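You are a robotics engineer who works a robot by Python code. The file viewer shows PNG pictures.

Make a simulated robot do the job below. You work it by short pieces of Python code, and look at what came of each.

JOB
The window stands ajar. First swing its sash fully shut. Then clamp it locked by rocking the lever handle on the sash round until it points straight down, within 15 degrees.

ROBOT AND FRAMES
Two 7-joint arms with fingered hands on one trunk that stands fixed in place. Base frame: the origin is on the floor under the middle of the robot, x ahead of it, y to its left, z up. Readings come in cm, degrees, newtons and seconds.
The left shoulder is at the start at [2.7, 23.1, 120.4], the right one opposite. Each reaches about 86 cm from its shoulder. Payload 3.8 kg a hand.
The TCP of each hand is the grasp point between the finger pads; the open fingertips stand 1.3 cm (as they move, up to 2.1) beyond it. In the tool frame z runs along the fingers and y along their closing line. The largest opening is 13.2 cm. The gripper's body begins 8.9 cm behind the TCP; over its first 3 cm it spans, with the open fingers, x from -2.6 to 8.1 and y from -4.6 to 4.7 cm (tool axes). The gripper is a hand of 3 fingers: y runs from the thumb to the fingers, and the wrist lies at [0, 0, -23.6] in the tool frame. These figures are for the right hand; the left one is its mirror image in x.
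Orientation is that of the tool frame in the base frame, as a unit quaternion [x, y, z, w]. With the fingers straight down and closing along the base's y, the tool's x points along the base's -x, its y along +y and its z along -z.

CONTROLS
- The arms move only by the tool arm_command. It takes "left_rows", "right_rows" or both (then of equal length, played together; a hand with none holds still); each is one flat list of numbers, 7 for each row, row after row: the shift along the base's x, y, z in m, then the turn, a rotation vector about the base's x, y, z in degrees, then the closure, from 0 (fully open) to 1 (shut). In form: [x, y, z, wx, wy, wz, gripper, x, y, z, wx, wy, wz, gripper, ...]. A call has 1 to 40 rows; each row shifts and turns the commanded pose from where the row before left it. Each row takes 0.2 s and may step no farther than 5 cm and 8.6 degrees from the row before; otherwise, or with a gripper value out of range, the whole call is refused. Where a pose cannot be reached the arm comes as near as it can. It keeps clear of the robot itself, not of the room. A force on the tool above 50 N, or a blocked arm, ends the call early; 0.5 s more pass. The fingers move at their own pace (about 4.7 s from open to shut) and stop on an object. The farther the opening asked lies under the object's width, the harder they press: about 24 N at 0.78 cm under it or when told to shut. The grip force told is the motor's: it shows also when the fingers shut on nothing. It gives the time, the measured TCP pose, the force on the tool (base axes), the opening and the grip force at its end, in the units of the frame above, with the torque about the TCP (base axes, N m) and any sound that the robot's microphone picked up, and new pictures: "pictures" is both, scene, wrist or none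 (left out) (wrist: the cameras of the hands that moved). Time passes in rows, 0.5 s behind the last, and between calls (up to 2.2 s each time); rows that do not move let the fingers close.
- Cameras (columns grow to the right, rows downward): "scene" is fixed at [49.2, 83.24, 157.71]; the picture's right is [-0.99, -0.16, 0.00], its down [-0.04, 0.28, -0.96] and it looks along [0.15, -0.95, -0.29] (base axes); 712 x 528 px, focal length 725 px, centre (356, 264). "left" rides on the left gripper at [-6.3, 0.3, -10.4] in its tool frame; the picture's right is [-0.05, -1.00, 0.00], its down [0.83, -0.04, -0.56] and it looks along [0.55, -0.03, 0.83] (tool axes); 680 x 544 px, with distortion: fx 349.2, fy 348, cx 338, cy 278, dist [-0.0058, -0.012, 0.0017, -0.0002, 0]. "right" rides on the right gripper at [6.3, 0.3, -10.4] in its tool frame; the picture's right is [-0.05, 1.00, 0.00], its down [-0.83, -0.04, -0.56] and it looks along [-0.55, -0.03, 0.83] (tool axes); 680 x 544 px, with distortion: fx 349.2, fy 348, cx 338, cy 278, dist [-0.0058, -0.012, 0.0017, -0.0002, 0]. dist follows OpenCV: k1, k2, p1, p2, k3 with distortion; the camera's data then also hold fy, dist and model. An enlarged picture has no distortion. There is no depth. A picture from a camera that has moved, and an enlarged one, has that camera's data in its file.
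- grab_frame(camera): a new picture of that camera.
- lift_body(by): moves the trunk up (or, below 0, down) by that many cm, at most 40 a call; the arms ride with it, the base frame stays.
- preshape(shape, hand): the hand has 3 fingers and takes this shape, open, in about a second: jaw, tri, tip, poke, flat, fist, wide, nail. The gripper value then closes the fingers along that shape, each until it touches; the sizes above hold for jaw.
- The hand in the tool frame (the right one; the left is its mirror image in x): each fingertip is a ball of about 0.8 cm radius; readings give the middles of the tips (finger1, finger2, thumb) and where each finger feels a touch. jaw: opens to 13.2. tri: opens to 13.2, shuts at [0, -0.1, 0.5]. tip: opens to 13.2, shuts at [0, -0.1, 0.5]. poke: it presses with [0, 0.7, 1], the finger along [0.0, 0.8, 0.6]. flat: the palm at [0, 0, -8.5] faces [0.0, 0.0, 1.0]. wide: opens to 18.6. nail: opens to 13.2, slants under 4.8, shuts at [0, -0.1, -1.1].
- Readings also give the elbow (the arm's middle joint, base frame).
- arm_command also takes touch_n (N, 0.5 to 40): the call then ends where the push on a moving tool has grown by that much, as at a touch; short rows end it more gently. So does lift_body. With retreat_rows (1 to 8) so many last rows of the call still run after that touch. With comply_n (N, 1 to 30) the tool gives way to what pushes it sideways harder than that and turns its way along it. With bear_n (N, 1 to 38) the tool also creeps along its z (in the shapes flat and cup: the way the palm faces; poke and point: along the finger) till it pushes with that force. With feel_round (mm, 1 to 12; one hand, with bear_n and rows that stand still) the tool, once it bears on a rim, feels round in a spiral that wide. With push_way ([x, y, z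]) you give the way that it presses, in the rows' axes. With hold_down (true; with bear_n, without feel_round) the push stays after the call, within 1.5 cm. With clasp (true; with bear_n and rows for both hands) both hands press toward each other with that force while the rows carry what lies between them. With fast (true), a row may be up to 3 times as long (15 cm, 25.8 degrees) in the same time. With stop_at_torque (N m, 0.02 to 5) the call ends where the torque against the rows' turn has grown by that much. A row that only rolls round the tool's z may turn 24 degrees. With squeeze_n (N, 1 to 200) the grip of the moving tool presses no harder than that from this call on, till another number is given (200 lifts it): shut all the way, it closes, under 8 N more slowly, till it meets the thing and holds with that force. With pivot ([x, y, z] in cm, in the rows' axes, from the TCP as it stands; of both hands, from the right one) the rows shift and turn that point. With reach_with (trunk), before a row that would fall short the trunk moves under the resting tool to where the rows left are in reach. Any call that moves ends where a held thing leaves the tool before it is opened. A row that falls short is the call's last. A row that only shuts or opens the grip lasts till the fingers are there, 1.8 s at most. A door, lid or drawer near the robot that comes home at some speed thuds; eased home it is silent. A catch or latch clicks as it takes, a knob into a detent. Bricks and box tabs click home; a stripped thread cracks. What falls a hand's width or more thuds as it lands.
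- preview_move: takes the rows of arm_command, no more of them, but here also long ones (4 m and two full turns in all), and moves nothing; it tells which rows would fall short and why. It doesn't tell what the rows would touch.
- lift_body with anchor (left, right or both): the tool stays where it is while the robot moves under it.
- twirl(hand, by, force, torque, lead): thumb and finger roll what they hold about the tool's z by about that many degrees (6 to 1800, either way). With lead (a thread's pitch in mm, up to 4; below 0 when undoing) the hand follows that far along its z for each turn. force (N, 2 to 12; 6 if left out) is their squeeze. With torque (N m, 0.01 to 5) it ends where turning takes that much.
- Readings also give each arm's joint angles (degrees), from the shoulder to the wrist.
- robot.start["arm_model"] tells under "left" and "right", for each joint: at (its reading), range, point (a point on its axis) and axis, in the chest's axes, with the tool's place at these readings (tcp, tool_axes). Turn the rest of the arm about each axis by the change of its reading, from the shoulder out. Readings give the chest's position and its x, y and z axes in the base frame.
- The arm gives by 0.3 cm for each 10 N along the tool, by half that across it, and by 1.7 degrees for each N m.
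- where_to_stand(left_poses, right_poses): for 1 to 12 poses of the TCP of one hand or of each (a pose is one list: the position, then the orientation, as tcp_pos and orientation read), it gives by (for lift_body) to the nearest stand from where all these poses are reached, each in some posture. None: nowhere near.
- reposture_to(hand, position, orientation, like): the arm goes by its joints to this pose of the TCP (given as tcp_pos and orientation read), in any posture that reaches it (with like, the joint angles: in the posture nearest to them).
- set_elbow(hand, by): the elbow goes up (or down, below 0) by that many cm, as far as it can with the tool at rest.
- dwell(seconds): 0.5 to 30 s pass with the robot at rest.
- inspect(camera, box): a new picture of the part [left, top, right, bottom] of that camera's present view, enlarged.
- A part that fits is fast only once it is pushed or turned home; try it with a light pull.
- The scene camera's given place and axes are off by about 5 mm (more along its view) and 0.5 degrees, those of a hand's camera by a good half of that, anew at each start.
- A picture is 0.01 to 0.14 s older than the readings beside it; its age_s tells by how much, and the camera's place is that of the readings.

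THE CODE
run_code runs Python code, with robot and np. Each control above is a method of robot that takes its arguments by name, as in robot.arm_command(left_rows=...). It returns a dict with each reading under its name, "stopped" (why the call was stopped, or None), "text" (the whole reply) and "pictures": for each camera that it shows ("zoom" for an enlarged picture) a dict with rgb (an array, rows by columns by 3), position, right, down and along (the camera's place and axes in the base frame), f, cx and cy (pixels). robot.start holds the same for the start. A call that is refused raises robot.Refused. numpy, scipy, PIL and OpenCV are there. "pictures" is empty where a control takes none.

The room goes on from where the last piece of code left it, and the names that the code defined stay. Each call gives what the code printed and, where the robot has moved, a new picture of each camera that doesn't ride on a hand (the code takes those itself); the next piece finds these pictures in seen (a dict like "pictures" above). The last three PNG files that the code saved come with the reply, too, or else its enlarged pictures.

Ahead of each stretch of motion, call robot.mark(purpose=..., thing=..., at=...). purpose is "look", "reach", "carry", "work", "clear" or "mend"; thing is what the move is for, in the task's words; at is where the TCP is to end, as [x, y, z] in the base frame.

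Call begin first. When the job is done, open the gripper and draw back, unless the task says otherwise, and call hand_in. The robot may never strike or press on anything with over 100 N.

Request:
begin()

```text
The code runs in /workdir/runs/start0.
t: 0.0
left_tcp_pos: [31.91, 19.21, 138.56]
left_orientation: [-0.001, 1.0, 0.0, 0.0]
left_force: [0.3, -0.2, 0.2]
left_wrist_torque: [-0.02, -0.01, 0.0]
left_gripper_width: 13.18
left_gripper_force: 0.1
left_shape: jaw
left_fingertips: [[-1.23, 7.52, 0.51], [1.21, 7.39, 0.52], [0.01, -7.49, 0.42]]
left_joint angles: [169.0, 65.6, -111.1, 81.0, -34.5, 115.2, -41.0]
left_elbow: [13.59, 37.91, 147.27]
right_tcp_pos: [29.34, -7.77, 138.5]
right_orientation: [0.0, 1.0, 0.0, 0.0]
right_force: [-0.6, 0.1, 0.6]
right_wrist_torque: [0.04, 0.02, 0.03]
right_gripper_width: 13.19
right_gripper_force: 0.0
right_shape: jaw
right_fingertips: [[1.19, 7.4, 0.53], [-1.17, 7.43, 0.54], [0.01, -7.52, 0.44]]
right_joint angles: [157.8, 53.5, -86.5, 78.5, 145.1, -115.2, -20.2]
right_elbow: [19.12, -31.34, 147.16]
trunk travel left (down, up): [-46.7, 1.5]
chest position: [-0.45, 0.0, 117.0]
chest axes: [[0.9811, 0.0004, -0.1933], [-0.0004, 1.0, 0.0], [0.1933, 0.0001, 0.9811]]
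at 0 s; pictures: scene
```

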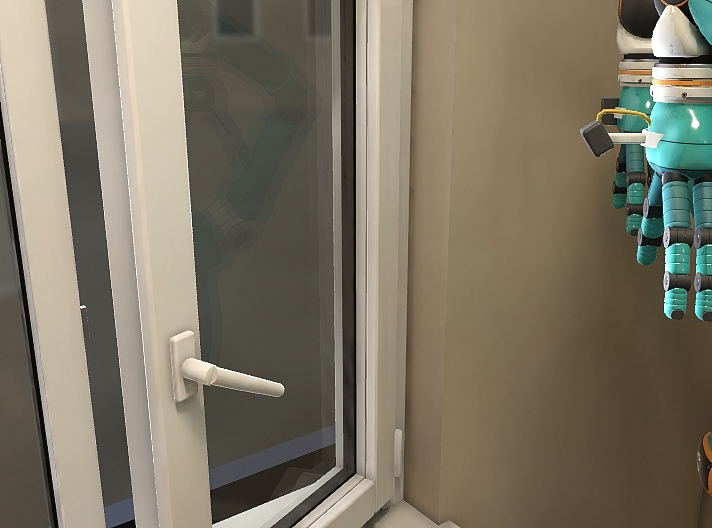

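```python
from PIL import Image
print(robot.start.keys())
print(robot.start['arm_model'])
P={}
for c in ['scene','left','right']:
    r=robot.grab_frame(camera=c)
    p=r['pictures'][c]; P[c]=p
    print(c,{k:v for k,v in p.items() if k!='rgb'})
    Image.fromarray(p['rgb']).save(c+'.png')
```

```text
dict_keys(['stopped', 'text', 't', 'left_tcp_pos', 'left_orientation', 'left_force', 'left_wrist_torque', 'left_gripper_width', 'left_gripper_force', 'left_shape', 'left_fingertips', 'left_joint angles', 'left_elbow', 'right_tcp_pos', 'right_orientation', 'right_force', 'right_wrist_torque', 'right_gripper_width', 'right_gripper_force', 'right_shape', 'right_fingertips', 'right_joint angles', 'right_elbow', 'trunk travel left (down, up)', 'chest position', 'chest axes', 'pictures', 'arm_model'])
{'left': {'at': [168.99, 65.57, -111.09, 81.0, -34.47, 115.16, -40.96], 'range': [[-66.0, 170.0], [-23.0, 147.0], [-147.0, 147.0], [2.0, 144.0], [-164.0, 164.0], [-115.0, 115.0], [-172.0, 172.0]], 'point': [[2.0, 17.39, 0.0], [2.39, 23.1, 3.86], [3.62, 28.14, 12.02], [7.92, 37.62, 32.26], [12.83, 33.0, 39.61], [22.95, 19.18, 50.38], [24.01, 19.18, 44.99]], 'axis': [[0.0, -0.9553, -0.2955], [-0.9816, -0.0564, 0.1824], [-0.1268, -0.5216, -0.8437], [0.8645, 0.3589, -0.3518], [-0.5002, 0.683, -0.5323], [0.7405, 0.656, 0.1458], [-0.1935, 0.0004, 0.9811]], 'slides': [False, False, False, False, False, False, False], 'tcp': [27.52, 19.17, 27.19], 'tool_axes': [[-0.9811, -0.0006, -0.1935], [-0.0005, 1.0, -0.0005], [0.1935, -0.0004, -0.9811]]}, 'right': {'at': [157.8, 53.47, -86.51, 78.46, 145.07, -115.17, -20.19], 'range': [[-66.0, 170.0], [-23.0, 147.0], [-147.0, 147.0], [2.0, 144.0], [-164.0, 164.0], [-115.0, 115.0], [-172.0, 172.0]], 'point': [[2.0, -17.39, 0.0], [2.77, -23.13, 3.75], [5.72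, -26.47, 12.34], [13.08, -31.48, 33.29], [16.0, -24.94, 40.23], [20.54, -7.76, 49.91], [21.61, -7.76, 44.51]], 'axis': [[0.0, -0.9553, 0.2955], [0.9259, -0.1116, -0.3609], [0.3045, -0.3448, 0.8879], [-0.9378, 0.0547, 0.3429], [0.2244, 0.8491, 0.4782], [0.9206, -0.3457, 0.1818], [0.1939, 0.0004, -0.981]], 'slides': [False, False, False, False, False, False, False], 'tcp': [25.13, -7.75, 26.72], 'tool_axes': [[-0.981, 0.0006, -0.1939], [0.0005, 1.0, 0.0005], [0.1939, 0.0004, -0.981]]}}
scene {'position': array([ 49.2 ,  83.24, 157.71]), 'right': array([-0.9877, -0.1565,  0.    ]), 'down': array([-0.0447,  0.2821, -0.9583]), 'along': array([ 0.1499, -0.9465, -0.2856]), 'f': 725.3, 'cx': 356.0, 'cy': 264.0, 'age_s': 0.1}
left {'position': array([ 38.02,  19.5 , 148.91]), 'right': array([ 5.460e-02, -9.985e-01, -3.000e-04]), 'down': array([-0.8308, -0.0456,  0.5547]), 'along': array([-0.5539, -0.03  , -0.832 ]), 'f': 349.2, 'cx': 338.0, 'cy': 278.0, 'fy': 348.0, 'dist': array([-0.0058, -0.012 ,  0.0017, -0.0002,  0.    ]), 'model': 'radial', 'age_s': 0.081}
right {'position': array([ 23.1 ,  -7.35, 148.92]), 'right': array([ 0.0517,  0.9986, -0.    ]), 'down': array([ 0.8302, -0.0429,  0.5558]), 'along': array([ 0.555 , -0.0287, -0.8313]), 'f': 349.2, 'cx': 338.0, 'cy': 278.0, 'fy': 348.0, 'dist': array([-0.0058, -0.012 ,  0.0017, -0.0002,  0.    ]), 'model': 'radial', 'age_s': 0.084}
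at 0 s; pictures: scene.png, left.png, right.png
```

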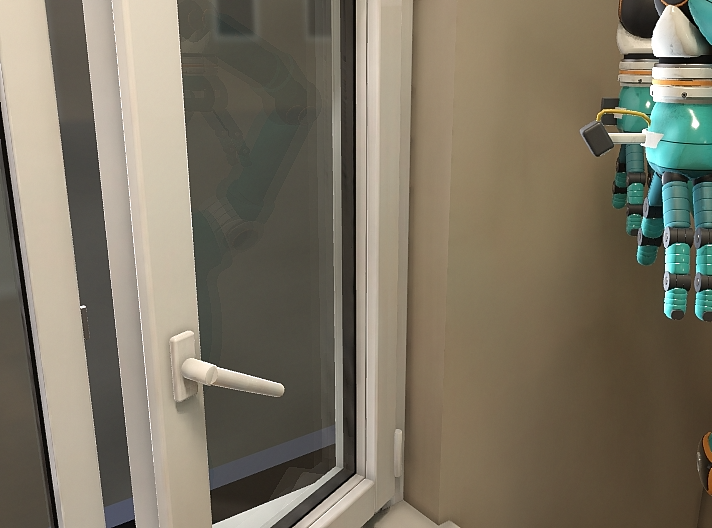

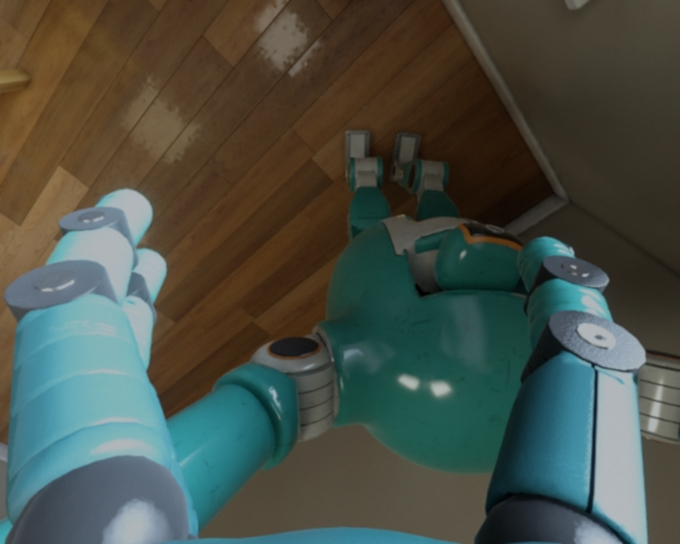

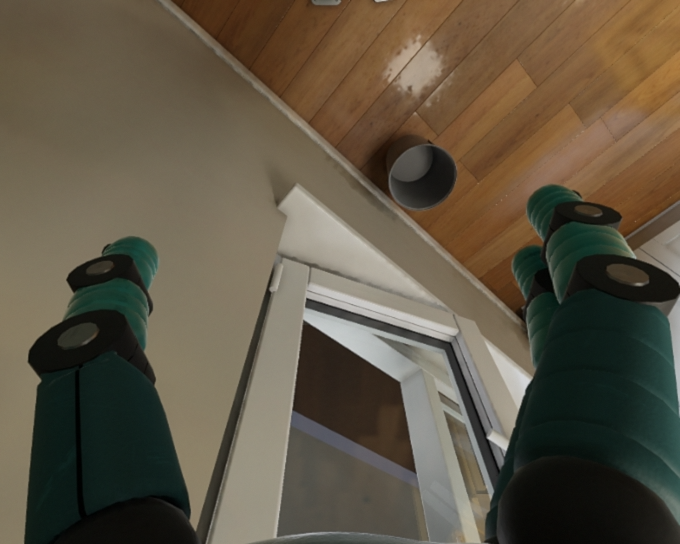

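```python
Z={}
def zoom(cam,box,name):
    r=robot.inspect(camera=cam,box=box)
    p=r['pictures']['zoom']; Z[name]=p
    print(name,p['rgb'].shape,{k:v for k,v in p.items() if k!='rgb'})
    Image.fromarray(p['rgb']).save(name+'.png')
    return p
zoom('scene',[150,305,300,425],'s_handle')
zoom('scene',[310,400,480,528],'s_hinge')
zoom('right',[380,300,580,500],'r_handle')
```

```text
s_handle (528, 712, 3) {'position': array([ 49.2 ,  83.24, 157.71]), 'right': array([-0.9877, -0.1565,  0.    ]), 'down': array([-0.0447,  0.2821, -0.9583]), 'along': array([ 0.1499, -0.9465, -0.2856]), 'f': 3191.5, 'cx': 932.4, 'cy': -180.4, 'age_s': 0.1}
s_hinge (528, 712, 3) {'position': array([ 49.2 ,  83.24, 157.71]), 'right': array([-0.9877, -0.1565,  0.    ]), 'down': array([-0.0447,  0.2821, -0.9583]), 'along': array([ 0.1499, -0.9465, -0.2856]), 'f': 2992.0, 'cx': 195.1, 'cy': -561.0, 'age_s': 0.1}
r_handle (545, 680, 3) {'position': array([ 23.1 ,  -7.35, 148.92]), 'right': array([ 0.0517,  0.9986, -0.    ]), 'down': array([ 0.8302, -0.0429,  0.5558]), 'along': array([ 0.555 , -0.0287, -0.8313]), 'f': 936.7, 'cx': -45.6, 'cy': -58.9, 'age_s': 0.084}
at 0 s; pictures: s_handle.png, s_hinge.png, r_handle.png
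```

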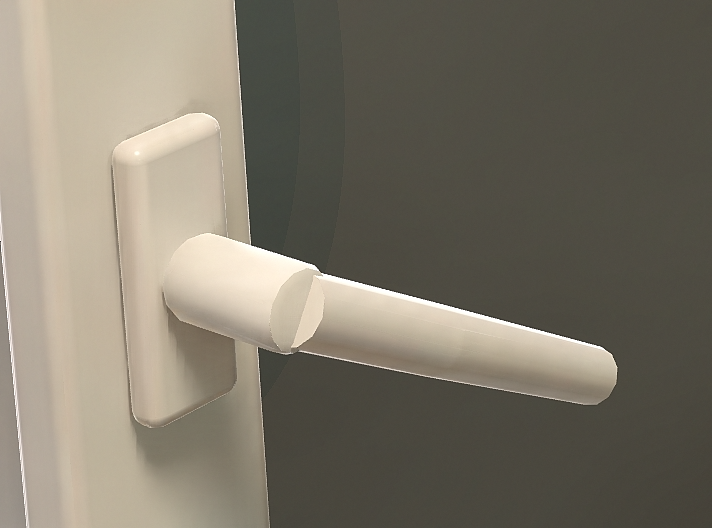

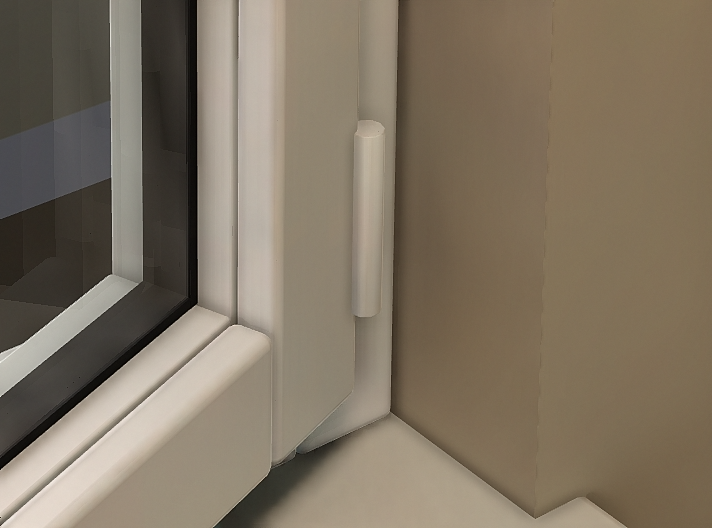

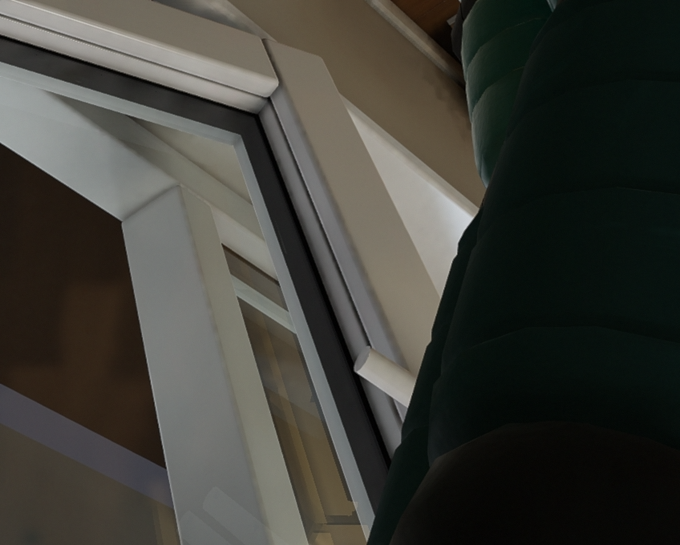

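```python
zoom('right',[240,170,400,330],'r_hinge')
zoom('right',[400,280,520,400],'r_corner')
zoom('scene',[0,220,240,528],'s_left')
```

```text
r_hinge (545, 680, 3) {'position': array([ 23.1 ,  -7.35, 148.92]), 'right': array([ 0.0517,  0.9986, -0.    ]), 'down': array([ 0.8302, -0.0429,  0.5558]), 'along': array([ 0.555 , -0.0287, -0.8313]), 'f': 1183.3, 'cx': 401.1, 'cy': 368.4, 'age_s': 0.084}
r_corner (545, 680, 3) {'position': array([ 23.1 ,  -7.35, 148.92]), 'right': array([ 0.0517,  0.9986, -0.    ]), 'down': array([ 0.8302, -0.0429,  0.5558]), 'along': array([ 0.555 , -0.0287, -0.8313]), 'f': 1577.2, 'cx': -212.7, 'cy': -8.4, 'age_s': 0.084}
s_left (528, 712, 3) {'position': array([ 49.2 ,  83.24, 157.71]), 'right': array([-0.9877, -0.1565,  0.    ]), 'down': array([-0.0447,  0.2821, -0.9583]), 'along': array([ 0.1499, -0.9465, -0.2856]), 'f': 1243.4, 'cx': 610.3, 'cy': 75.4, 'age_s': 0.1}
at 0 s; pictures: r_hinge.png, r_corner.png, s_left.png
```

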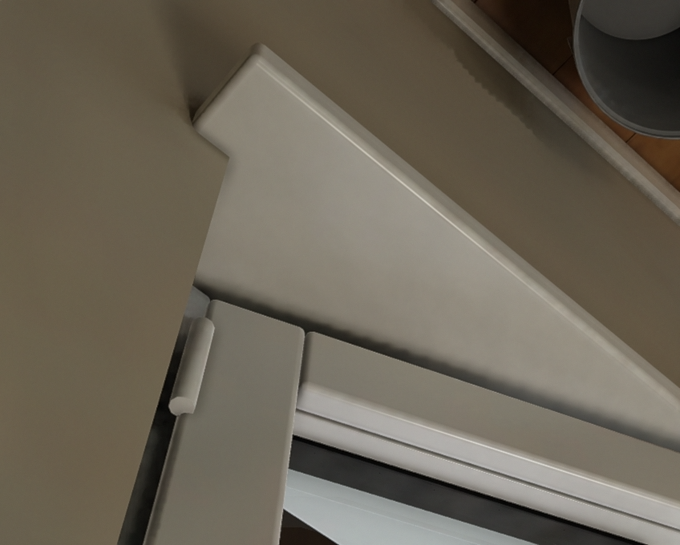

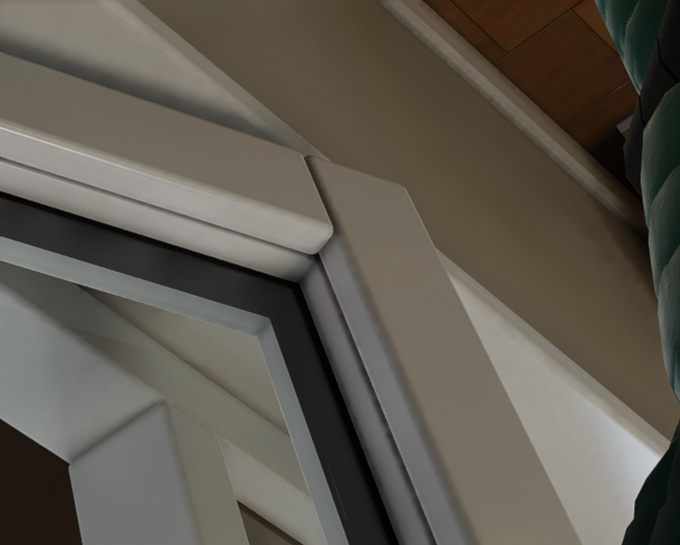

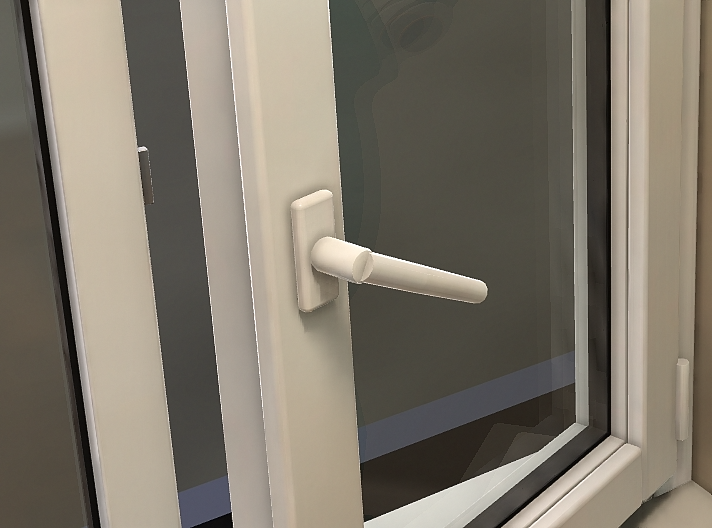

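```python
import cv2
np.set_printoptions(precision=2,suppress=True)
def ray(p,u,v):
    if 'dist' in p:
        K=np.array([[p['f'],0,p['cx']],[0,p['fy'],p['cy']],[0,0,1]])
        x,y=cv2.undistortPoints(np.array([[[u,v]]],float),K,np.array(p['dist']))[0,0]
    else:
        x=(u-p['cx'])/p['f'];y=(v-p['cy'])/p['f']
    d=np.array(p['along'])+x*np.array(p['right'])+y*np.array(p['down'])
    return np.array(p['position'],float),d/np.linalg.norm(d)
def tri(*rs):
    A=np.zeros((3,3));b=np.zeros(3)
    for o,d in rs:
        M=np.eye(3)-np.outer(d,d);A+=M;b+=M@o
    x=np.linalg.solve(A,b)
    return x,[round(float(np.linalg.norm(np.cross(x-o,d))),2) for o,d in rs]
def onz(r,z):
    o,d=r;return o+d*(z-o[2])/d[2]
def onplane(r,p0,n):
    o,d=r;return o+d*((p0-o)@n)/(d@n)
def proj(p,X):
    v=np.array(X)-p['position'];z=v@p['along']
    x=v@p['right']/z;y=v@p['down']/z
    if 'dist' in p:
        k1,k2,p1,p2,k3=p['dist'];r2=x*x+y*y;s=1+k1*r2+k2*r2*r2
        x,y=x*s+2*p1*x*y+p2*(r2+2*x*x),y*s+p1*(r2+2*y*y)+2*p2*x*y
    return np.array([p['cx']+p['f']*x,p['cy']+p.get('fy',p['f'])*y])
print('hinge top',tri(ray(Z['s_hinge'],370,128),ray(Z['r_hinge'],181,405)))
print('hinge bot',tri(ray(Z['s_hinge'],366,311),ray(Z['r_hinge'],205,325)))
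print('sill corner reveal',tri(ray(Z['s_hinge'],535,517),ray(Z['r_hinge'],229,157)))
print('sill corner wall',tri(ray(Z['s_hinge'],583,497),ray(Z['r_hinge'],194,124)))
print('rail top front',tri(ray(Z['s_hinge'],270,337),ray(Z['r_hinge'],301,385)))
print('rail bot front',tri(ray(Z['s_hinge'],272,467),ray(Z['r_hinge'],306,331)))
print('stile bot',tri(ray(Z['s_hinge'],353,393),ray(Z['r_hinge'],213,299)))
print('lever tip',tri(ray(Z['s_handle'],600,375),ray(Z['r_handle'],362,360)))
```

```text
hinge top (array([ 58.66, -20.78,  98.47]), [0.14, 0.14])
hinge bot (array([ 58.68, -20.63,  90.43]), [0.12, 0.12])
sill corner reveal (array([ 51.65, -19.23,  82.68]), [0.13, 0.13])
sill corner wall (array([ 49.7 , -21.13,  82.38]), [0.26, 0.26])
rail top front (array([ 61.81, -15.2 ,  92.44]), [0.13, 0.13])
rail bot front (array([ 61.71, -15.28,  86.66]), [0.12, 0.12])
stile bot (array([ 59.16, -20.74,  86.56]), [0.1, 0.1])
lever tip (array([ 69.14,  11.37, 120.74]), [0.08, 0.08])
at 0 s; pictures: none, as the robot has not moved
```

```python
a=onz(ray(Z['r_hinge'],306,331),86.6); b=onz(ray(Z['r_corner'],305,155),86.6); c=onz(ray(Z['r_corner'],405,187),86.6)
a0=onz(ray(Z['r_hinge'],213,299),86.6)
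print(a0,a,b,c)
d=(c-a0);print('sash dir',np.degrees(np.arctan2(d[1],d[0])),np.linalg.norm(d))
a2=onz(ray(Z['r_hinge'],301,385),92.44); b2=onz(ray(Z['r_corner'],331,230),92.44);d2=b2-a2
print(a2,b2,np.degrees(np.arctan2(d2[1],d2[0])))
# sill front edge
s1=onz(ray(Z['r_hinge'],262,62),82.6); s2=onz(ray(Z['r_hinge'],679,406),82.6); s3=onz(ray(Z['r_corner'],655,452),82.6)
print(s1,s2,s3,np.degrees(np.arctan2(*(s2-s1)[1::-1])),np.degrees(np.arctan2(*(s3-s1)[1::-1])))
# skirting
k1=onz(ray(P['right'],172,0),0);k2=onz(ray(P['right'],515,313),0);print(k1,k2,np.degrees(np.arctan2(*(k2-k1)[1::-1])))
u=d/np.linalg.norm(d);n=np.array([-u[1],u[0],0]);print(u,n)
for nm,px in dict(plate_tl=(112,155),plate_bl=(133,420)).items():
    X=onplane(ray(Z['s_handle'],*px),a0,n);print(nm,X,(X-a0)@u)
for off in [0.8,1,1.2]:
    X=onplane(ray(Z['s_handle'],190,278),a0+off*n,n);print('neck base',off,X,(X-a0)@u)
for off in [4,4.5,5,5.5,6]:
    X=onplane(ray(Z['s_handle'],298,310),a0+off*n,n);print('neck end',off,X,(X-a0)@u)
T=np.array([69.14,11.37,120.74]);print((T-a0)@u,(T-a0)@n)
for px in [(235,0),(269,520),(30,10),(70,520)]:
    X=onplane(ray(Z['s_handle'],*px),a0,n);print(px,X,(X-a0)@u)
```

```text
[ 59.03 -20.69  86.6 ] [ 61.61 -15.25  86.6 ] [76.1  16.38 86.6 ] [78.53 21.84 86.6 ]
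sash dir 65.37262030965375 46.78231982989085
[ 61.66 -15.15  92.44] [75.88 16.01 92.44] 65.47966294393561
[ 45.81 -16.53  82.6 ] [71.48  9.32 82.6 ] [104.96  43.02  82.6 ] 45.197270903176175 45.19561994253672
[  6.14 -62.64   0.  ] [150.71  83.74   0.  ] 45.35409467833932
[0.42 0.91 0.  ] [-0.91  0.42  0.  ]
plate_tl [ 77.84  20.34 129.99] 45.13116083264394
plate_bl [ 77.84  20.33 123.4 ] 45.129793008638856
neck base 0.8 [ 76.57  19.48 126.68] 43.82416792129282
neck base 1 [ 76.46  19.73 126.8 ] 44.00515355708612
neck base 1.2 [ 76.35  19.98 126.92] 44.186139192879416
neck end 4 [ 73.57  20.62 126.63] 43.61135187634521
neck end 4.5 [ 73.32  21.27 126.95] 44.0960317521974
neck end 5 [ 73.06  21.92 127.27] 44.580711628049585
neck end 5.5 [ 72.81  22.57 127.59] 45.06539150390177
neck end 6 [ 72.56  23.22 127.92] 45.550071379753945
33.35619874258895 4.170795614939993
(235, 0) [ 76.17  16.69 132.48] 41.11941112759641
(269, 520) [ 76.17  16.7  118.98] 41.13367726707141
(30, 10) [ 78.65  22.1  134.04] 47.07675566203385
(70, 520) [ 78.69  22.2  121.77] 47.18256074812132
at 0 s; pictures: none, as the robot has not moved
```

```python
from scipy.spatial.transform import Rotation as R
zoom('scene',[40,280,210,410],'s_keeper')
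zoom('scene',[0,0,300,230],'s_top')
H=np.array([58.67,-20.7,0]);TH0=65.4;TH1=45.2
def frame(th):
    t=np.radians(th);u=np.array([np.cos(t),np.sin(t),0]);n=np.array([-u[1],u[0],0]);return u,n
u,n=frame(TH0)
N=np.array([73.32,21.27,126.95]);print((N-H)@u,(N-H)@n,(T-H)@u,(T-H)@n,(a0-H)@n)
ez=np.array([0,0,1.])
PU,PZ=44.27,126.9
def pose(th,phi,rad=7.5,off=3.6,sgn=1,tilt=0,back=0):
    # phi: lever angle below level
    u,n=frame(th);p=np.radians(phi)
    l=-u*np.cos(p)-ez*np.sin(p)
    z=-n
    x=sgn*l
    y=np.cross(z,x)
    Rm=R.from_matrix(np.c_[x,y,z])
    Rm=R.from_rotvec(ez*np.radians(tilt))*Rm
    pos=H+PU*u+PZ*ez+off*n+rad*l-back*Rm.as_matrix()[:,2]
    return pos,Rm
def L(p):return list(map(float,p[0]))+list(map(float,p[1].as_quat()))
for sgn in (1,-1):
  for tilt in (0,15,30):
    ps=[pose(TH0,30,sgn=sgn,tilt=tilt,back=8),pose(TH0,30,sgn=sgn,tilt=tilt),pose(TH1,30,sgn=sgn,tilt=tilt),pose(TH1,60,sgn=sgn,tilt=tilt),pose(TH1,90,sgn=sgn,tilt=tilt)]
    r=robot.where_to_stand(left_poses=[L(p) for p in ps])
    print(sgn,tilt,r['text'])
print([p[0] for p in ps])
```

```text
s_keeper (528, 712, 3) {'position': array([ 49.2 ,  83.24, 157.71]), 'right': array([-0.99, -0.16,  0.  ]), 'down': array([-0.04,  0.28, -0.96]), 'along': array([ 0.15, -0.95, -0.29]), 'f': 2946.0, 'cx': 1294.2, 'cy': -65.0, 'age_s': 0.1}
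s_top (528, 712, 3) {'position': array([ 49.2 ,  83.24, 157.71]), 'right': array([-0.99, -0.16,  0.  ]), 'down': array([-0.04,  0.28, -0.96]), 'along': array([ 0.15, -0.95, -0.29]), 'f': 1665.1, 'cx': 817.3, 'cy': 606.1, 'age_s': 0.1}
44.25915310332034 4.150995853629489 33.517661912105886 3.8304229460682584 -0.32443240851288324
1 0 by: None
1 15 by: None
1 30 by: -10.0
-1 0 by: None
-1 15 by: None
-1 30 by: -10.0
[array([ 63.16,  14.39, 123.15]), array([ 71.12,  15.14, 123.15]), array([ 82.73,   8.64, 123.15]), array([ 84.67,  10.59, 120.4 ]), array([ 87.31,  13.25, 119.4 ])]
at 0 s; pictures: scene, s_keeper.png, s_top.png
```

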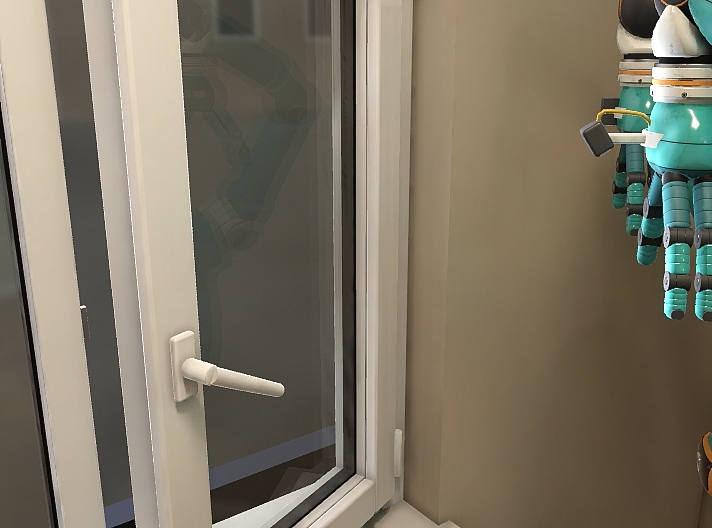

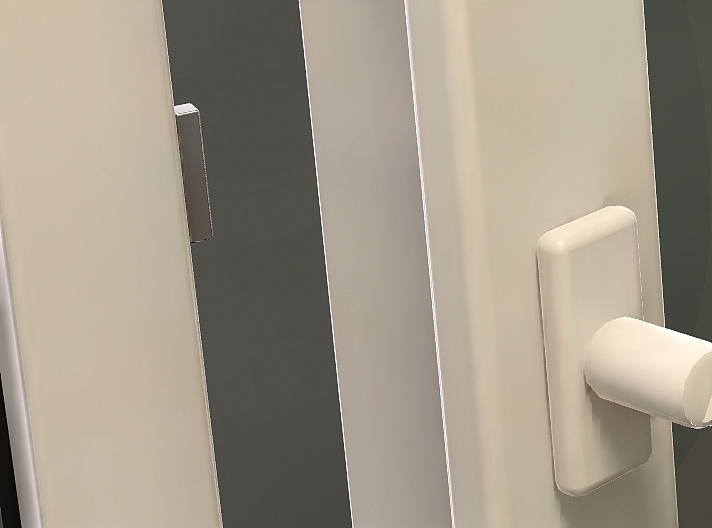

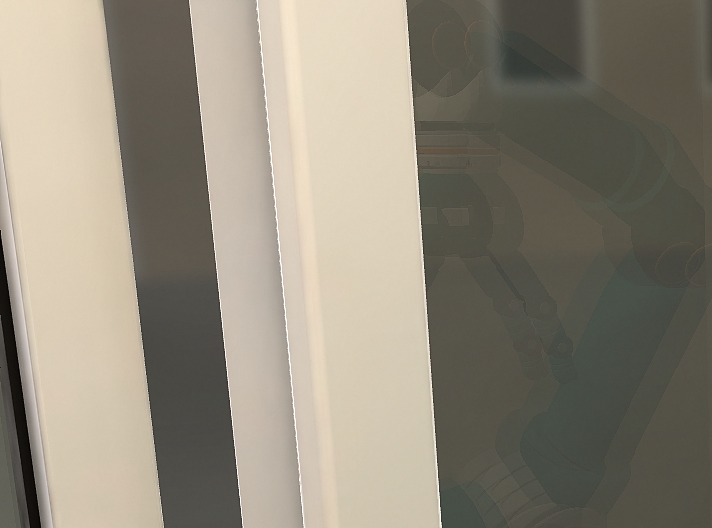

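```python
for tilt in (20,25,30,35,40,45):
    for off in (3.8,4.5):
        p=pose(TH1,90,tilt=tilt,off=off)
        r=robot.where_to_stand(left_poses=[L(p)])
        print(tilt,off,p[0],r['text'])
p=pose(TH1,90,tilt=35)
for dx in (-8,-6,-4,-3,-2,-1,0,1,2,3,4,6,8):
    r=robot.where_to_stand(left_poses=[L((p[0]+[dx,0,0],p[1]))]);print(dx,r['text'])
print(r)
```

```text
20 3.8 [ 87.17  13.39 119.4 ] by: -10.0
20 4.5 [ 86.67  13.88 119.4 ] by: -10.0
25 3.8 [ 87.17  13.39 119.4 ] by: -10.0
25 4.5 [ 86.67  13.88 119.4 ] by: -10.0
30 3.8 [ 87.17  13.39 119.4 ] by: -10.0
30 4.5 [ 86.67  13.88 119.4 ] by: -10.0
35 3.8 [ 87.17  13.39 119.4 ] by: -10.0
35 4.5 [ 86.67  13.88 119.4 ] by: -10.0
40 3.8 [ 87.17  13.39 119.4 ] by: -10.0
40 4.5 [ 86.67  13.88 119.4 ] by: -10.0
45 3.8 [ 87.17  13.39 119.4 ] by: -10.0
45 4.5 [ 86.67  13.88 119.4 ] by: -10.0
-8 by: -10.0
-6 by: -10.0
-4 by: -10.0
-3 by: -10.0
-2 by: -10.0
-1 by: -10.0
0 by: -10.0
1 by: -10.0
2 by: -10.0
3 by: None
4 by: None
6 by: None
8 by: None
{'stopped': None, 'text': 'by: None', 'by': None, 'pictures': {}}
at 0 s; pictures: scene
```

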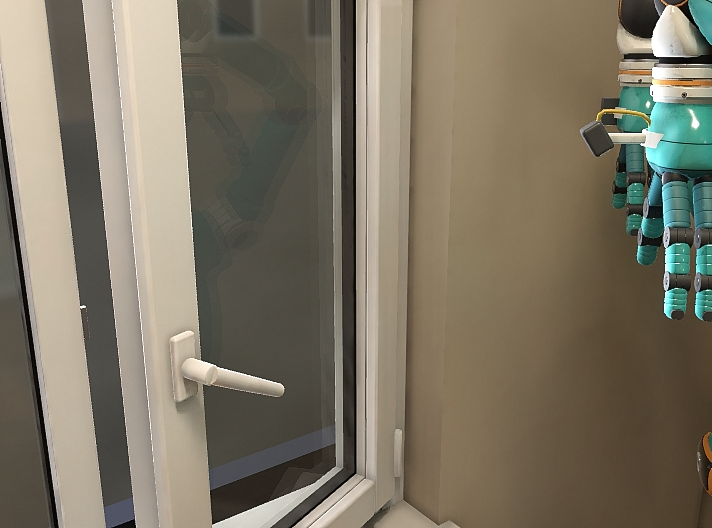

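```python
AM=robot.start['arm_model']
def fk(side,q):
    m=AM[side];Rm=np.eye(3);t=np.zeros(3);pts=[]
    for i in range(7):
        p=np.array(m['point'][i]);ax=np.array(m['axis'][i]);ax=ax/np.linalg.norm(ax)
        pts.append(Rm@p+t)
        Ri=R.from_rotvec(ax*np.radians(q[i]-m['at'][i])).as_matrix()
        t=t+Rm@(p-Ri@p);Rm=Rm@Ri
    return Rm@np.array(m['tcp'])+t,Rm@np.array(m['tool_axes']).T,np.array(pts)
C0=np.array(robot.start['chest position']);CA=np.array(robot.start['chest axes']).T
x,Rm,pts=fk('left',AM['left']['at']);print(C0+CA@x,CA@Rm);print(pts@CA.T+C0)
print(np.linalg.norm(pts[3]-pts[1]),np.linalg.norm(pts[5]-pts[3]),np.linalg.norm(x-pts[5]))
def rows_from(p0,R0,ps,gs):
    out=[]
    for (p,Rr),g in zip(ps,gs):
        out+=list(map(float,(p-p0)/100))+list(map(float,np.degrees((Rr*R0.inv()).as_rotvec())))+[float(g)]
        p0,R0=p,Rr
    return out
p0=np.array(robot.start['left_tcp_pos']);R0=R.from_quat(robot.start['left_orientation'])
def pose(th,phi,rad=7.5,off=3.9,tilt=28,back=0):
    u,n=frame(th);p=np.radians(phi)
    l=-u*np.cos(p)-ez*np.sin(p)
    z=-n;x=l;y=np.cross(z,x)
    Rm=R.from_rotvec(-l*np.radians(tilt))*R.from_matrix(np.c_[x,y,z])
    pos=H+PU*u+PZ*ez+off*n+rad*l-back*Rm.as_matrix()[:,2]
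    return pos,Rm
ps=[pose(TH0,30,back=10),pose(TH0,30),pose(55,30),pose(TH1,30),pose(TH1,60),pose(TH1,90)]
for p in ps:print(p[0],p[1].as_matrix()[:,2])
print(robot.preview_move(left_rows=rows_from(p0,R0,ps,[0]*6))['text'])
p=pose(TH1,90,tilt=35)
for dx in (-20,-16,-14,-12,-10):
    r=robot.where_to_stand(left_poses=[L((p[0]+[dx,0,0],p[1]))]);print(dx,r['text'])
```

```text
[ 31.8   19.18 138.36] [[-1. -0.  0.]
 [-0.  1. -0.]
 [-0. -0. -1.]]
[[  1.51  17.39 116.61]
 [  2.63  23.1  120.33]
 [  5.41  28.14 128.09]
 [ 13.54  37.63 147.12]
 [ 19.78  33.01 153.38]
 [ 31.8   19.19 161.99]
 [ 31.8   19.19 156.5 ]]
32.372384836462075 29.90432911803908 23.636012777116196
[ 61.84  16.81 127.22] [ 0.9  -0.15 -0.41]
[ 70.85  15.27 123.15] [ 0.9  -0.15 -0.41]
[ 77.14  12.48 123.15] [ 0.86 -0.31 -0.41]
[ 82.52   8.85 123.15] [ 0.79 -0.46 -0.41]
[ 84.45  10.8  120.4 ] [ 0.91 -0.33 -0.23]
[ 87.1   13.46 119.4 ] [ 0.96 -0.29  0.  ]
every row is in reach
left fingertips at the last pose, as now bent (base frame): [[89.6, 20.4, 120.5], [89.7, 20.4, 118.1], [85.2, 6.1, 119.3]]
-20 by: 0.0
-16 by: 0.0
-14 by: 0.0
-12 by: 0.0
-10 by: -10.0
at 0 s; pictures: scene
```

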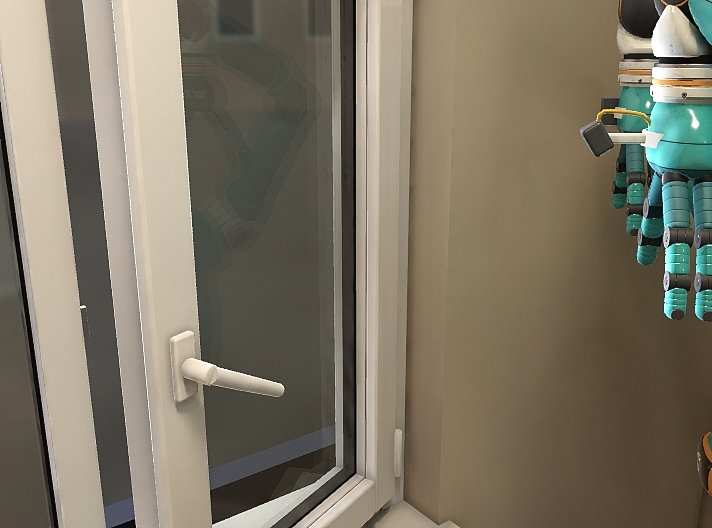

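```python
for tilt in (0,15,22,30):
  for off in (3.9,2.9,1.9,0.9,-1):
    ps=[pose(TH0,30,back=10,tilt=tilt),pose(TH0,30,tilt=tilt),pose(55,30,tilt=tilt),pose(TH1,30,off=off,tilt=tilt),pose(TH1,60,off=off,tilt=tilt),pose(TH1,92,off=off,tilt=tilt)]
    r=robot.preview_move(left_rows=rows_from(p0,R0,ps,[0]*6))
    print(tilt,off,r['text'].split('left fingertips')[0])
print(r.keys())
```

```text
0 3.9 left hand would fall short: row 5, 6 (row 5: the arm is stretched; short by 3.1 cm and 22.0 degrees; no clear posture reaches the last pose from here; with reach_with the robot looks for a place from which the rows are in reach)

0 2.9 left hand would fall short: row 4, 5, 6 (row 4: the arm is stretched; short by 0.4 cm and 0.0 degrees; no clear posture reaches the last pose from here; with reach_with the robot looks for a place from which the rows are in reach)

0 1.9 left hand would fall short: row 4, 5, 6 (row 4: the arm is stretched; short by 1.0 cm and 1.0 degrees; no clear posture reaches the last pose from here; with reach_with the robot looks for a place from which the rows are in reach)

0 0.9 left hand would fall short: row 4, 5, 6 (row 4: the arm is stretched; short by 1.7 cm and 2.0 degrees; no clear posture reaches the last pose from here; with reach_with the robot looks for a place from which the rows are in reach)

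0 -1 left hand would fall short: row 4, 5, 6 (row 4: the arm is stretched; short by 3.0 cm and 3.0 degrees; no clear posture reaches the last pose from here; with reach_with the robot looks for a place from which the rows are in reach)

15 3.9 left hand would fall short: row 6 (row 6: the arm is stretched; short by 0.6 cm and 4.0 degrees; the last pose is in reach with the trunk moved by -5.0 cm; with reach_with the robot looks for a place from which the rows are in reach)

15 2.9 left hand would fall short: row 6 (row 6: the arm is stretched; short by 2.1 cm and 15.0 degrees; the last pose is in reach with the trunk moved by -5.0 cm; with reach_with the robot looks for a place from which the rows are in reach)

15 1.9 left hand would fall short: row 4, 6 (row 4: the arm is stretched; short by 0.3 cm and 0.0 degrees; the last pose is in reach with the trunk moved by -5.0 cm; with reach_with the robot looks for a place from which the rows are in reach)

15 0.9 left hand would fall short: row 4, 5, 6 (row 4: the arm is stretched; short by 1.1 cm and 1.0 degrees; the last pose is in reach with the trunk moved by -5.0 cm; with reach_with the robot looks for a place from which the rows are in reach)

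15 -1 left hand would fall short: row 4, 5, 6 (row 4: the arm is stretched; short by 2.3 cm and 2.0 degrees; the last pose is in reach with the trunk moved by -10.0 cm; with reach_with the robot looks for a place from which the rows are in reach)

22 3.9 every row is in reach

22 2.9 every row is in reach

22 1.9 left hand would fall short: row 4, 6 (row 4: the arm is stretched; short by 0.4 cm and 0.0 degrees; the last pose is in reach with the trunk moved by -5.0 cm; with reach_with the robot looks for a place from which the rows are in reach)

22 0.9 left hand would fall short: row 4, 5, 6 (row 4: the arm is stretched; short by 1.2 cm and 1.0 degrees; the last pose is in reach with the trunk moved by -5.0 cm; with reach_with the robot looks for a place from which the rows are in reach)

22 -1 left hand would fall short: row 4, 5, 6 (row 4: the arm is stretched; short by 2.7 cm and 2.0 degrees; the last pose is in reach with the trunk moved by -5.0 cm; with reach_with the robot looks for a place from which the rows are in reach)

30 3.9 every row is in reach

30 2.9 left hand would fall short: row 4 (row 4: the arm is stretched; short by 0.3 cm and 0.0 degrees; another posture of the arm reaches the last pose; with reach_with the robot looks for a place from which the rows are in reach)

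30 1.9 left hand would fall short: row 4, 5 (row 4: the arm is stretched; short by 1.1 cm and 1.0 degrees; another posture of the arm reaches the last pose; with reach_with the robot looks for a place from which the rows are in reach)

30 0.9 left hand would fall short: row 4, 5, 6 (row 4: the arm is stretched; short by 1.9 cm and 2.0 degrees; the last pose is in reach with the trunk moved by -5.0 cm; with reach_with the robot looks for a place from which the rows are in reach)

30 -1 left hand would fall short: row 4, 5, 6 (row 4: the arm is stretched; short by 3.6 cm and 3.0 degrees; the last pose is in reach with the trunk moved by -5.0 cm; with reach_with the robot looks for a place from which the rows are in reach)

dict_keys(['stopped', 'text', 'left hand would fall short', 'left fingertips at the last pose, as now bent (base frame)', 'pictures'])
at 0 s; pictures: scene
```

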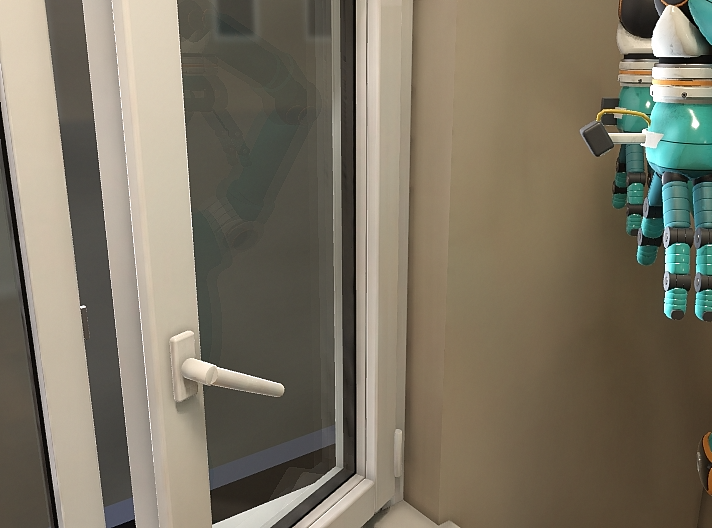

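```python
Rf=R.from_matrix(np.c_[[0,0,-1],[0,1,0],[1,0,0]])
for x in np.arange(88,100,1.0):
    ps=[pose(TH0,30,back=10),(np.array([x,23,115.]),Rf)]
    r=robot.preview_move(left_rows=rows_from(p0,R0,ps,[0]*2))
    print(x,r['text'].split('; with reach')[0].split('left fingertips')[0])
u1,n1=frame(TH1);W=np.array([49.7,-21.13,0])
print((np.array(robot.start['right_elbow'])-W)@n1)
```

```text
88.0 left hand would fall short: row 2 (row 2: joint 5 at its end (1 is at the shoulder); short by 6.3 cm and 14.0 degrees; another posture of the arm reaches the last pose
89.0 left hand would fall short: row 2 (row 2: joint 5 at its end (1 is at the shoulder); short by 6.5 cm and 14.0 degrees; another posture of the arm reaches the last pose
90.0 left hand would fall short: row 2 (row 2: joint 5 at its end (1 is at the shoulder); short by 7.3 cm and 14.0 degrees; the last pose is in reach with the trunk moved by -10.0 cm
91.0 left hand would fall short: row 2 (row 2: joint 5 at its end (1 is at the shoulder); short by 7.0 cm and 14.0 degrees; the last pose is in reach with the trunk moved by -5.0 cm
92.0 left hand would fall short: row 2 (row 2: joint 5 at its end (1 is at the shoulder); short by 6.6 cm and 13.0 degrees; the last pose is in reach with the trunk moved by -5.0 cm
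93.0 left hand would fall short: row 2 (row 2: joint 5 at its end (1 is at the shoulder); short by 3.8 cm and 6.0 degrees; the last pose is in reach with the trunk moved by -5.0 cm
94.0 left hand would fall short: row 2 (row 2: the arm is stretched; short by 4.8 cm and 8.0 degrees; the last pose is in reach with the trunk moved by -10.0 cm
95.0 left hand would fall short: row 2 (row 2: the arm is stretched; short by 5.8 cm and 10.0 degrees; no clear posture reaches the last pose from here
96.0 left hand would fall short: row 2 (row 2: the arm is stretched; short by 7.0 cm and 12.0 degrees; no clear posture reaches the last pose from here
97.0 left hand would fall short: row 2 (row 2: the arm is stretched; short by 8.2 cm and 13.0 degrees; no clear posture reaches the last pose from here
98.0 left hand would fall short: row 2 (row 2: the arm is stretched; short by 9.4 cm and 15.0 degrees; no clear posture reaches the last pose from here
99.0 left hand would fall short: row 2 (row 2: the arm is stretched; short by 10.4 cm and 16.0 degrees; no clear posture reaches the last pose from here
14.504357839558512
at 0 s; pictures: scene
```

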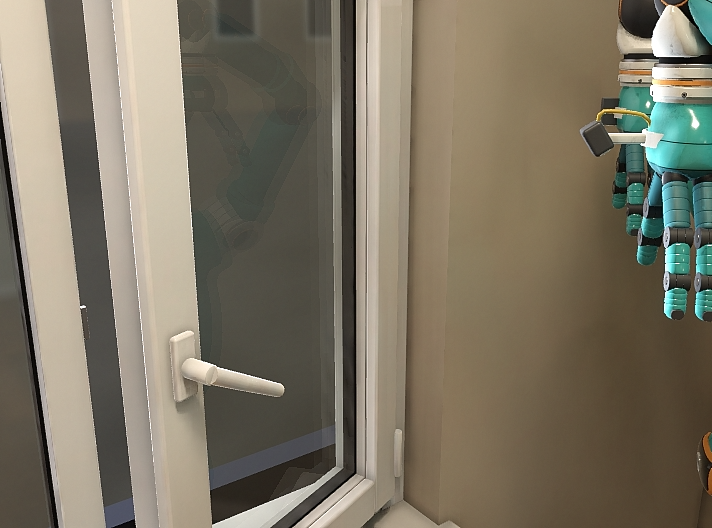

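```python
pre=pose(TH0,30,back=10,tilt=22)
robot.mark(purpose='reach',thing='lever handle',at=[float(v) for v in pre[0]])
r=robot.lift_body(by=-3.5)
print(r['text'])
print((np.array(r['right_elbow'])-W)@n1)
last=r
```

```text
t: 1.1
left_tcp_pos: [36.29, 19.15, 130.85]
left_orientation: [-0.001, 0.998, 0.0, -0.057]
left_force: [0.8, 0.0, -0.3]
left_wrist_torque: [0.01, 0.03, 0.03]
left_gripper_width: 13.18
left_gripper_force: 0.1
left_shape: jaw
left_fingertips: [[-1.23, 7.52, 0.51], [1.21, 7.39, 0.52], [0.01, -7.49, 0.42]]
left_joint angles: [169.7, 66.2, -109.9, 81.8, -34.8, 115.2, -39.8]
left_elbow: [19.43, 37.9, 141.71]
right_tcp_pos: [29.33, -7.7, 134.97]
right_orientation: [0.001, 1.0, 0.001, 0.002]
right_force: [0.6, -0.7, 0.7]
right_wrist_torque: [0.01, -0.01, 0.03]
right_gripper_width: 13.19
right_gripper_force: 0.0
right_shape: jaw
right_fingertips: [[1.19, 7.4, 0.53], [-1.17, 7.43, 0.54], [0.01, -7.52, 0.44]]
right_joint angles: [168.7, 55.3, -87.8, 81.3, 147.4, -115.2, -16.6]
right_elbow: [20.42, -32.2, 143.59]
trunk travel left (down, up): [-43.2, 5.0]
chest position: [1.87, 0.06, 113.58]
chest axes: [[0.9461, 0.0, -0.324], [0.0, 1.0, -0.0001], [0.324, 0.0, 0.9461]]
the left hand was carried 4.4 cm aside
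12.975930461492341
at 1 s; pictures: scene
```

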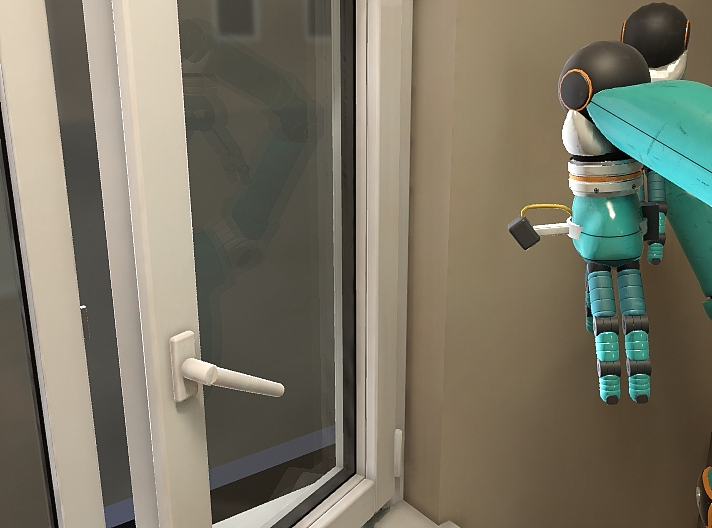

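```python
from scipy.spatial.transform import Slerp
p0=np.array(last['left_tcp_pos']);R0=R.from_quat(last['left_orientation'])
def interp(a,b,N,ease=True):
    s=np.linspace(0,1,N+1)[1:]
    if ease:s=0.35*s+0.65*(3*s*s-2*s**3)
    sl=Slerp([0,1],R.concatenate([a[1],b[1]]))
    return [(a[0]+(b[0]-a[0])*k,sl(min(k,1))) for k in s]
for tilt in (10,15,20,25):
  for off in (3.9,2.4,0.9):
    ps=interp((p0,R0),pose(TH0,30,back=10,tilt=tilt),15)+[pose(TH0,30,tilt=tilt),pose(55,30,tilt=tilt)]+[pose(TH1,f,off=off,tilt=tilt) for f in (30,40,50,60,70,80,92)]+[pose(TH1,90,tilt=tilt,back=12)]
    r=robot.preview_move(left_rows=rows_from(p0,R0,ps,[0]*len(ps)))
    print(tilt,off,r['text'].split('left fingertips')[0].strip())
r=robot.grab_frame(camera='right');P['right2']=r['pictures']['right'];Image.fromarray(P['right2']['rgb']).save('right.png')
```

```text
10 3.9 every row is in reach
10 2.4 left hand would fall short: row 24 (row 24: the arm is stretched; short by 0.6 cm and 3.0 degrees; another posture of the arm reaches the last pose; with reach_with the robot looks for a place from which the rows are in reach)
10 0.9 left hand would fall short: row 23, 24 (row 23: the arm is stretched; short by 0.7 cm and 5.0 degrees; another posture of the arm reaches the last pose; with reach_with the robot looks for a place from which the rows are in reach)
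15 3.9 every row is in reach
15 2.4 every row is in reach
15 0.9 left hand would fall short: row 24 (row 24: the arm is stretched; short by 0.4 cm and 3.0 degrees; another posture of the arm reaches the last pose; with reach_with the robot looks for a place from which the rows are in reach)
20 3.9 every row is in reach
20 2.4 every row is in reach
20 0.9 every row is in reach
25 3.9 every row is in reach
25 2.4 every row is in reach
25 0.9 every row is in reach
at 1 s; pictures: scene, right.png
```

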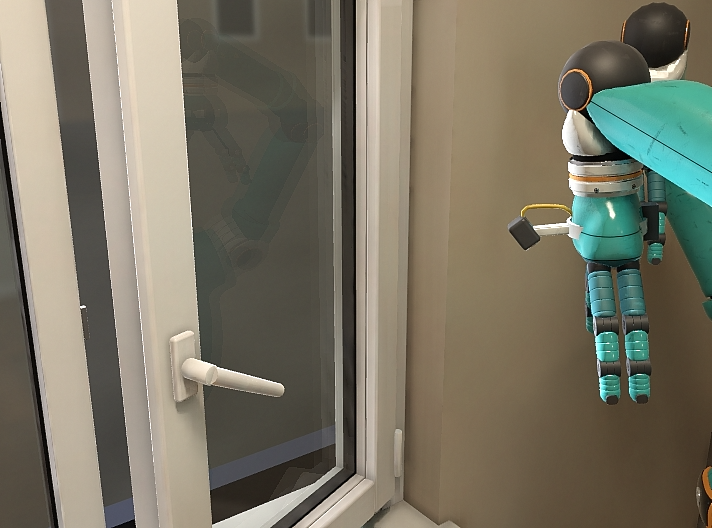

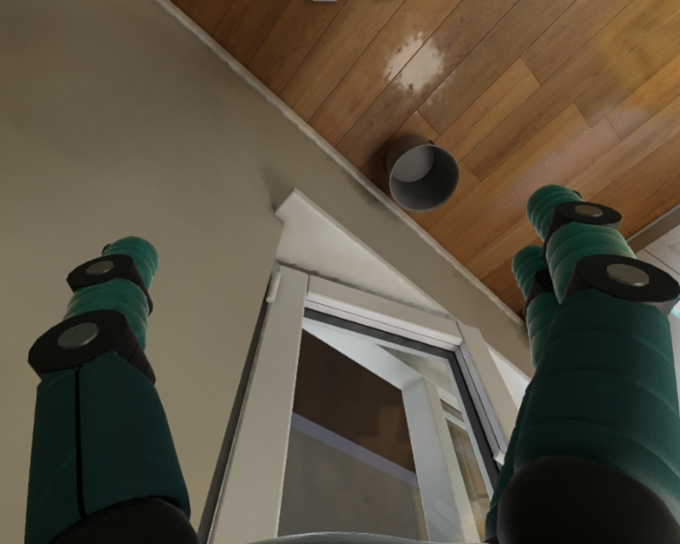

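```python
TILT=22
pre=pose(TH0,30,back=10,tilt=TILT)
N_=18
ps=interp((p0,R0),pre,N_)
rows=rows_from(p0,R0,ps,np.minimum(np.arange(1,N_+1)*0.04,0.58))
a_=np.array(rows).reshape(-1,7);print(np.linalg.norm(a_[:,:3],axis=1).max(),np.linalg.norm(a_[:,3:6],axis=1).max())
robot.mark(purpose='reach',thing='lever handle',at=[float(v) for v in pre[0]])
r=robot.arm_command(left_rows=rows,pictures='wrist');last=r;cmd=pre
print(r['text']);print(pre[0],pre[1].as_quat())
P['l1']=r['pictures']['left'];Image.fromarray(P['l1']['rgb']).save('left.png')
```

```text
0.018930633356546666 6.398947669426464
t: 5.2
left_tcp_pos: [61.72, 17.53, 126.26]
left_orientation: [-0.311, 0.752, -0.34, 0.471]
left_force: [-0.3, -0.1, 0.6]
left_wrist_torque: [-0.01, -0.01, 0.0]
left_gripper_width: 5.47
left_gripper_force: 0.0
left_shape: jaw
left_fingertips: [[-1.23, 3.45, 0.5], [1.24, 3.46, 0.5], [0.06, -3.63, 0.4]]
left_joint angles: [138.2, 83.3, -92.5, 115.1, -121.1, 50.3, 37.0]
left_elbow: [22.78, 46.91, 130.79]
right_tcp_pos: [29.42, -7.69, 134.99]
right_orientation: [0.001, 1.0, 0.001, 0.001]
right_force: [-0.3, -0.1, -0.1]
right_wrist_torque: [0.01, 0.01, 0.0]
right_gripper_width: 13.19
right_gripper_force: 0.0
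right_shape: jaw
right_fingertips: [[1.19, 7.4, 0.53], [-1.17, 7.43, 0.54], [0.01, -7.52, 0.44]]
right_joint angles: [168.5, 55.5, -87.8, 81.5, 147.5, -115.1, -16.6]
right_elbow: [20.26, -32.1, 143.74]
left joints allow a turn about the tool's z of: [220.0, -140.0]
trunk travel left (down, up): [-43.2, 5.0]
chest position: [1.89, 0.05, 113.62]
chest axes: [[0.9464, 0.0, -0.3231], [0.0, 1.0, 0.0], [0.3231, 0.0, 0.9464]]
[ 61.64  17.43 126.39] [-0.31  0.75 -0.34  0.47]
at 5 s; pictures: scene, left.png
```

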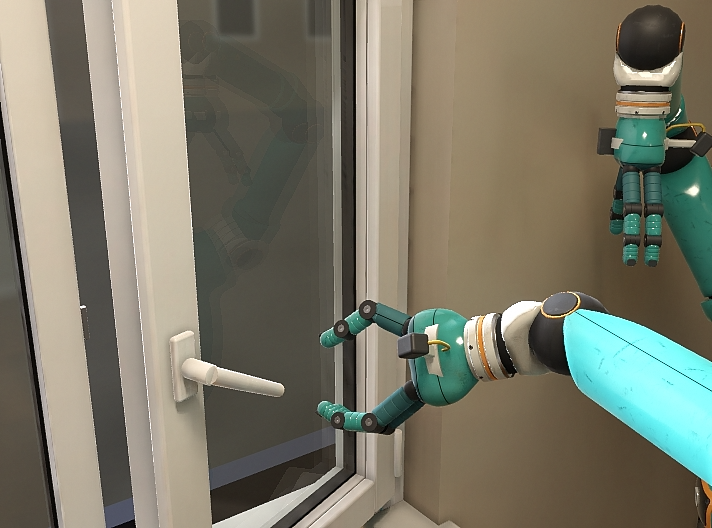

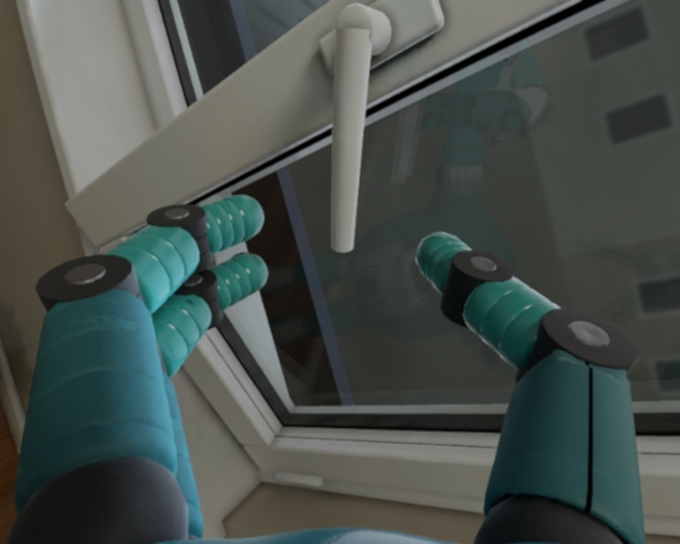

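```python
p=zoom('left',[200,0,520,270],'l_handle')
from PIL import ImageDraw
im=Image.fromarray(p['rgb']);dr=ImageDraw.Draw(im)
for X in [pose(TH0,30,rad=0,off=4.15)[0],pose(TH0,30,rad=0,off=0.7)[0],pose(TH0,30)[0],T]:
    q=proj(p,X);print(q);dr.ellipse([q[0]-3,q[1]-3,q[0]+3,q[1]+3],outline='red')
im.save('l_handle.png')
print(proj(P['l1'],[58.66,-20.78,98.47]),proj(P['l1'],[58.68,-20.63,90.43]),proj(P['l1'],c))
```

```text
l_handle (545, 680, 3) {'position': array([ 54.29,  24.9 , 132.58]), 'right': array([ 0.17, -0.53,  0.83]), 'down': array([-0.8 , -0.56, -0.2 ]), 'along': array([ 0.57, -0.63, -0.52]), 'f': 687.3, 'cx': 295.1, 'cy': 560.9, 'age_s': 0.091}
[311.23  42.92]
[355.91  54.41]
[297.56 357.97]
[291.49 501.51]
[315.84 481.81] [273.53 475.9 ] [ 56.15 204.18]
at 5 s; pictures: l_handle.png
```

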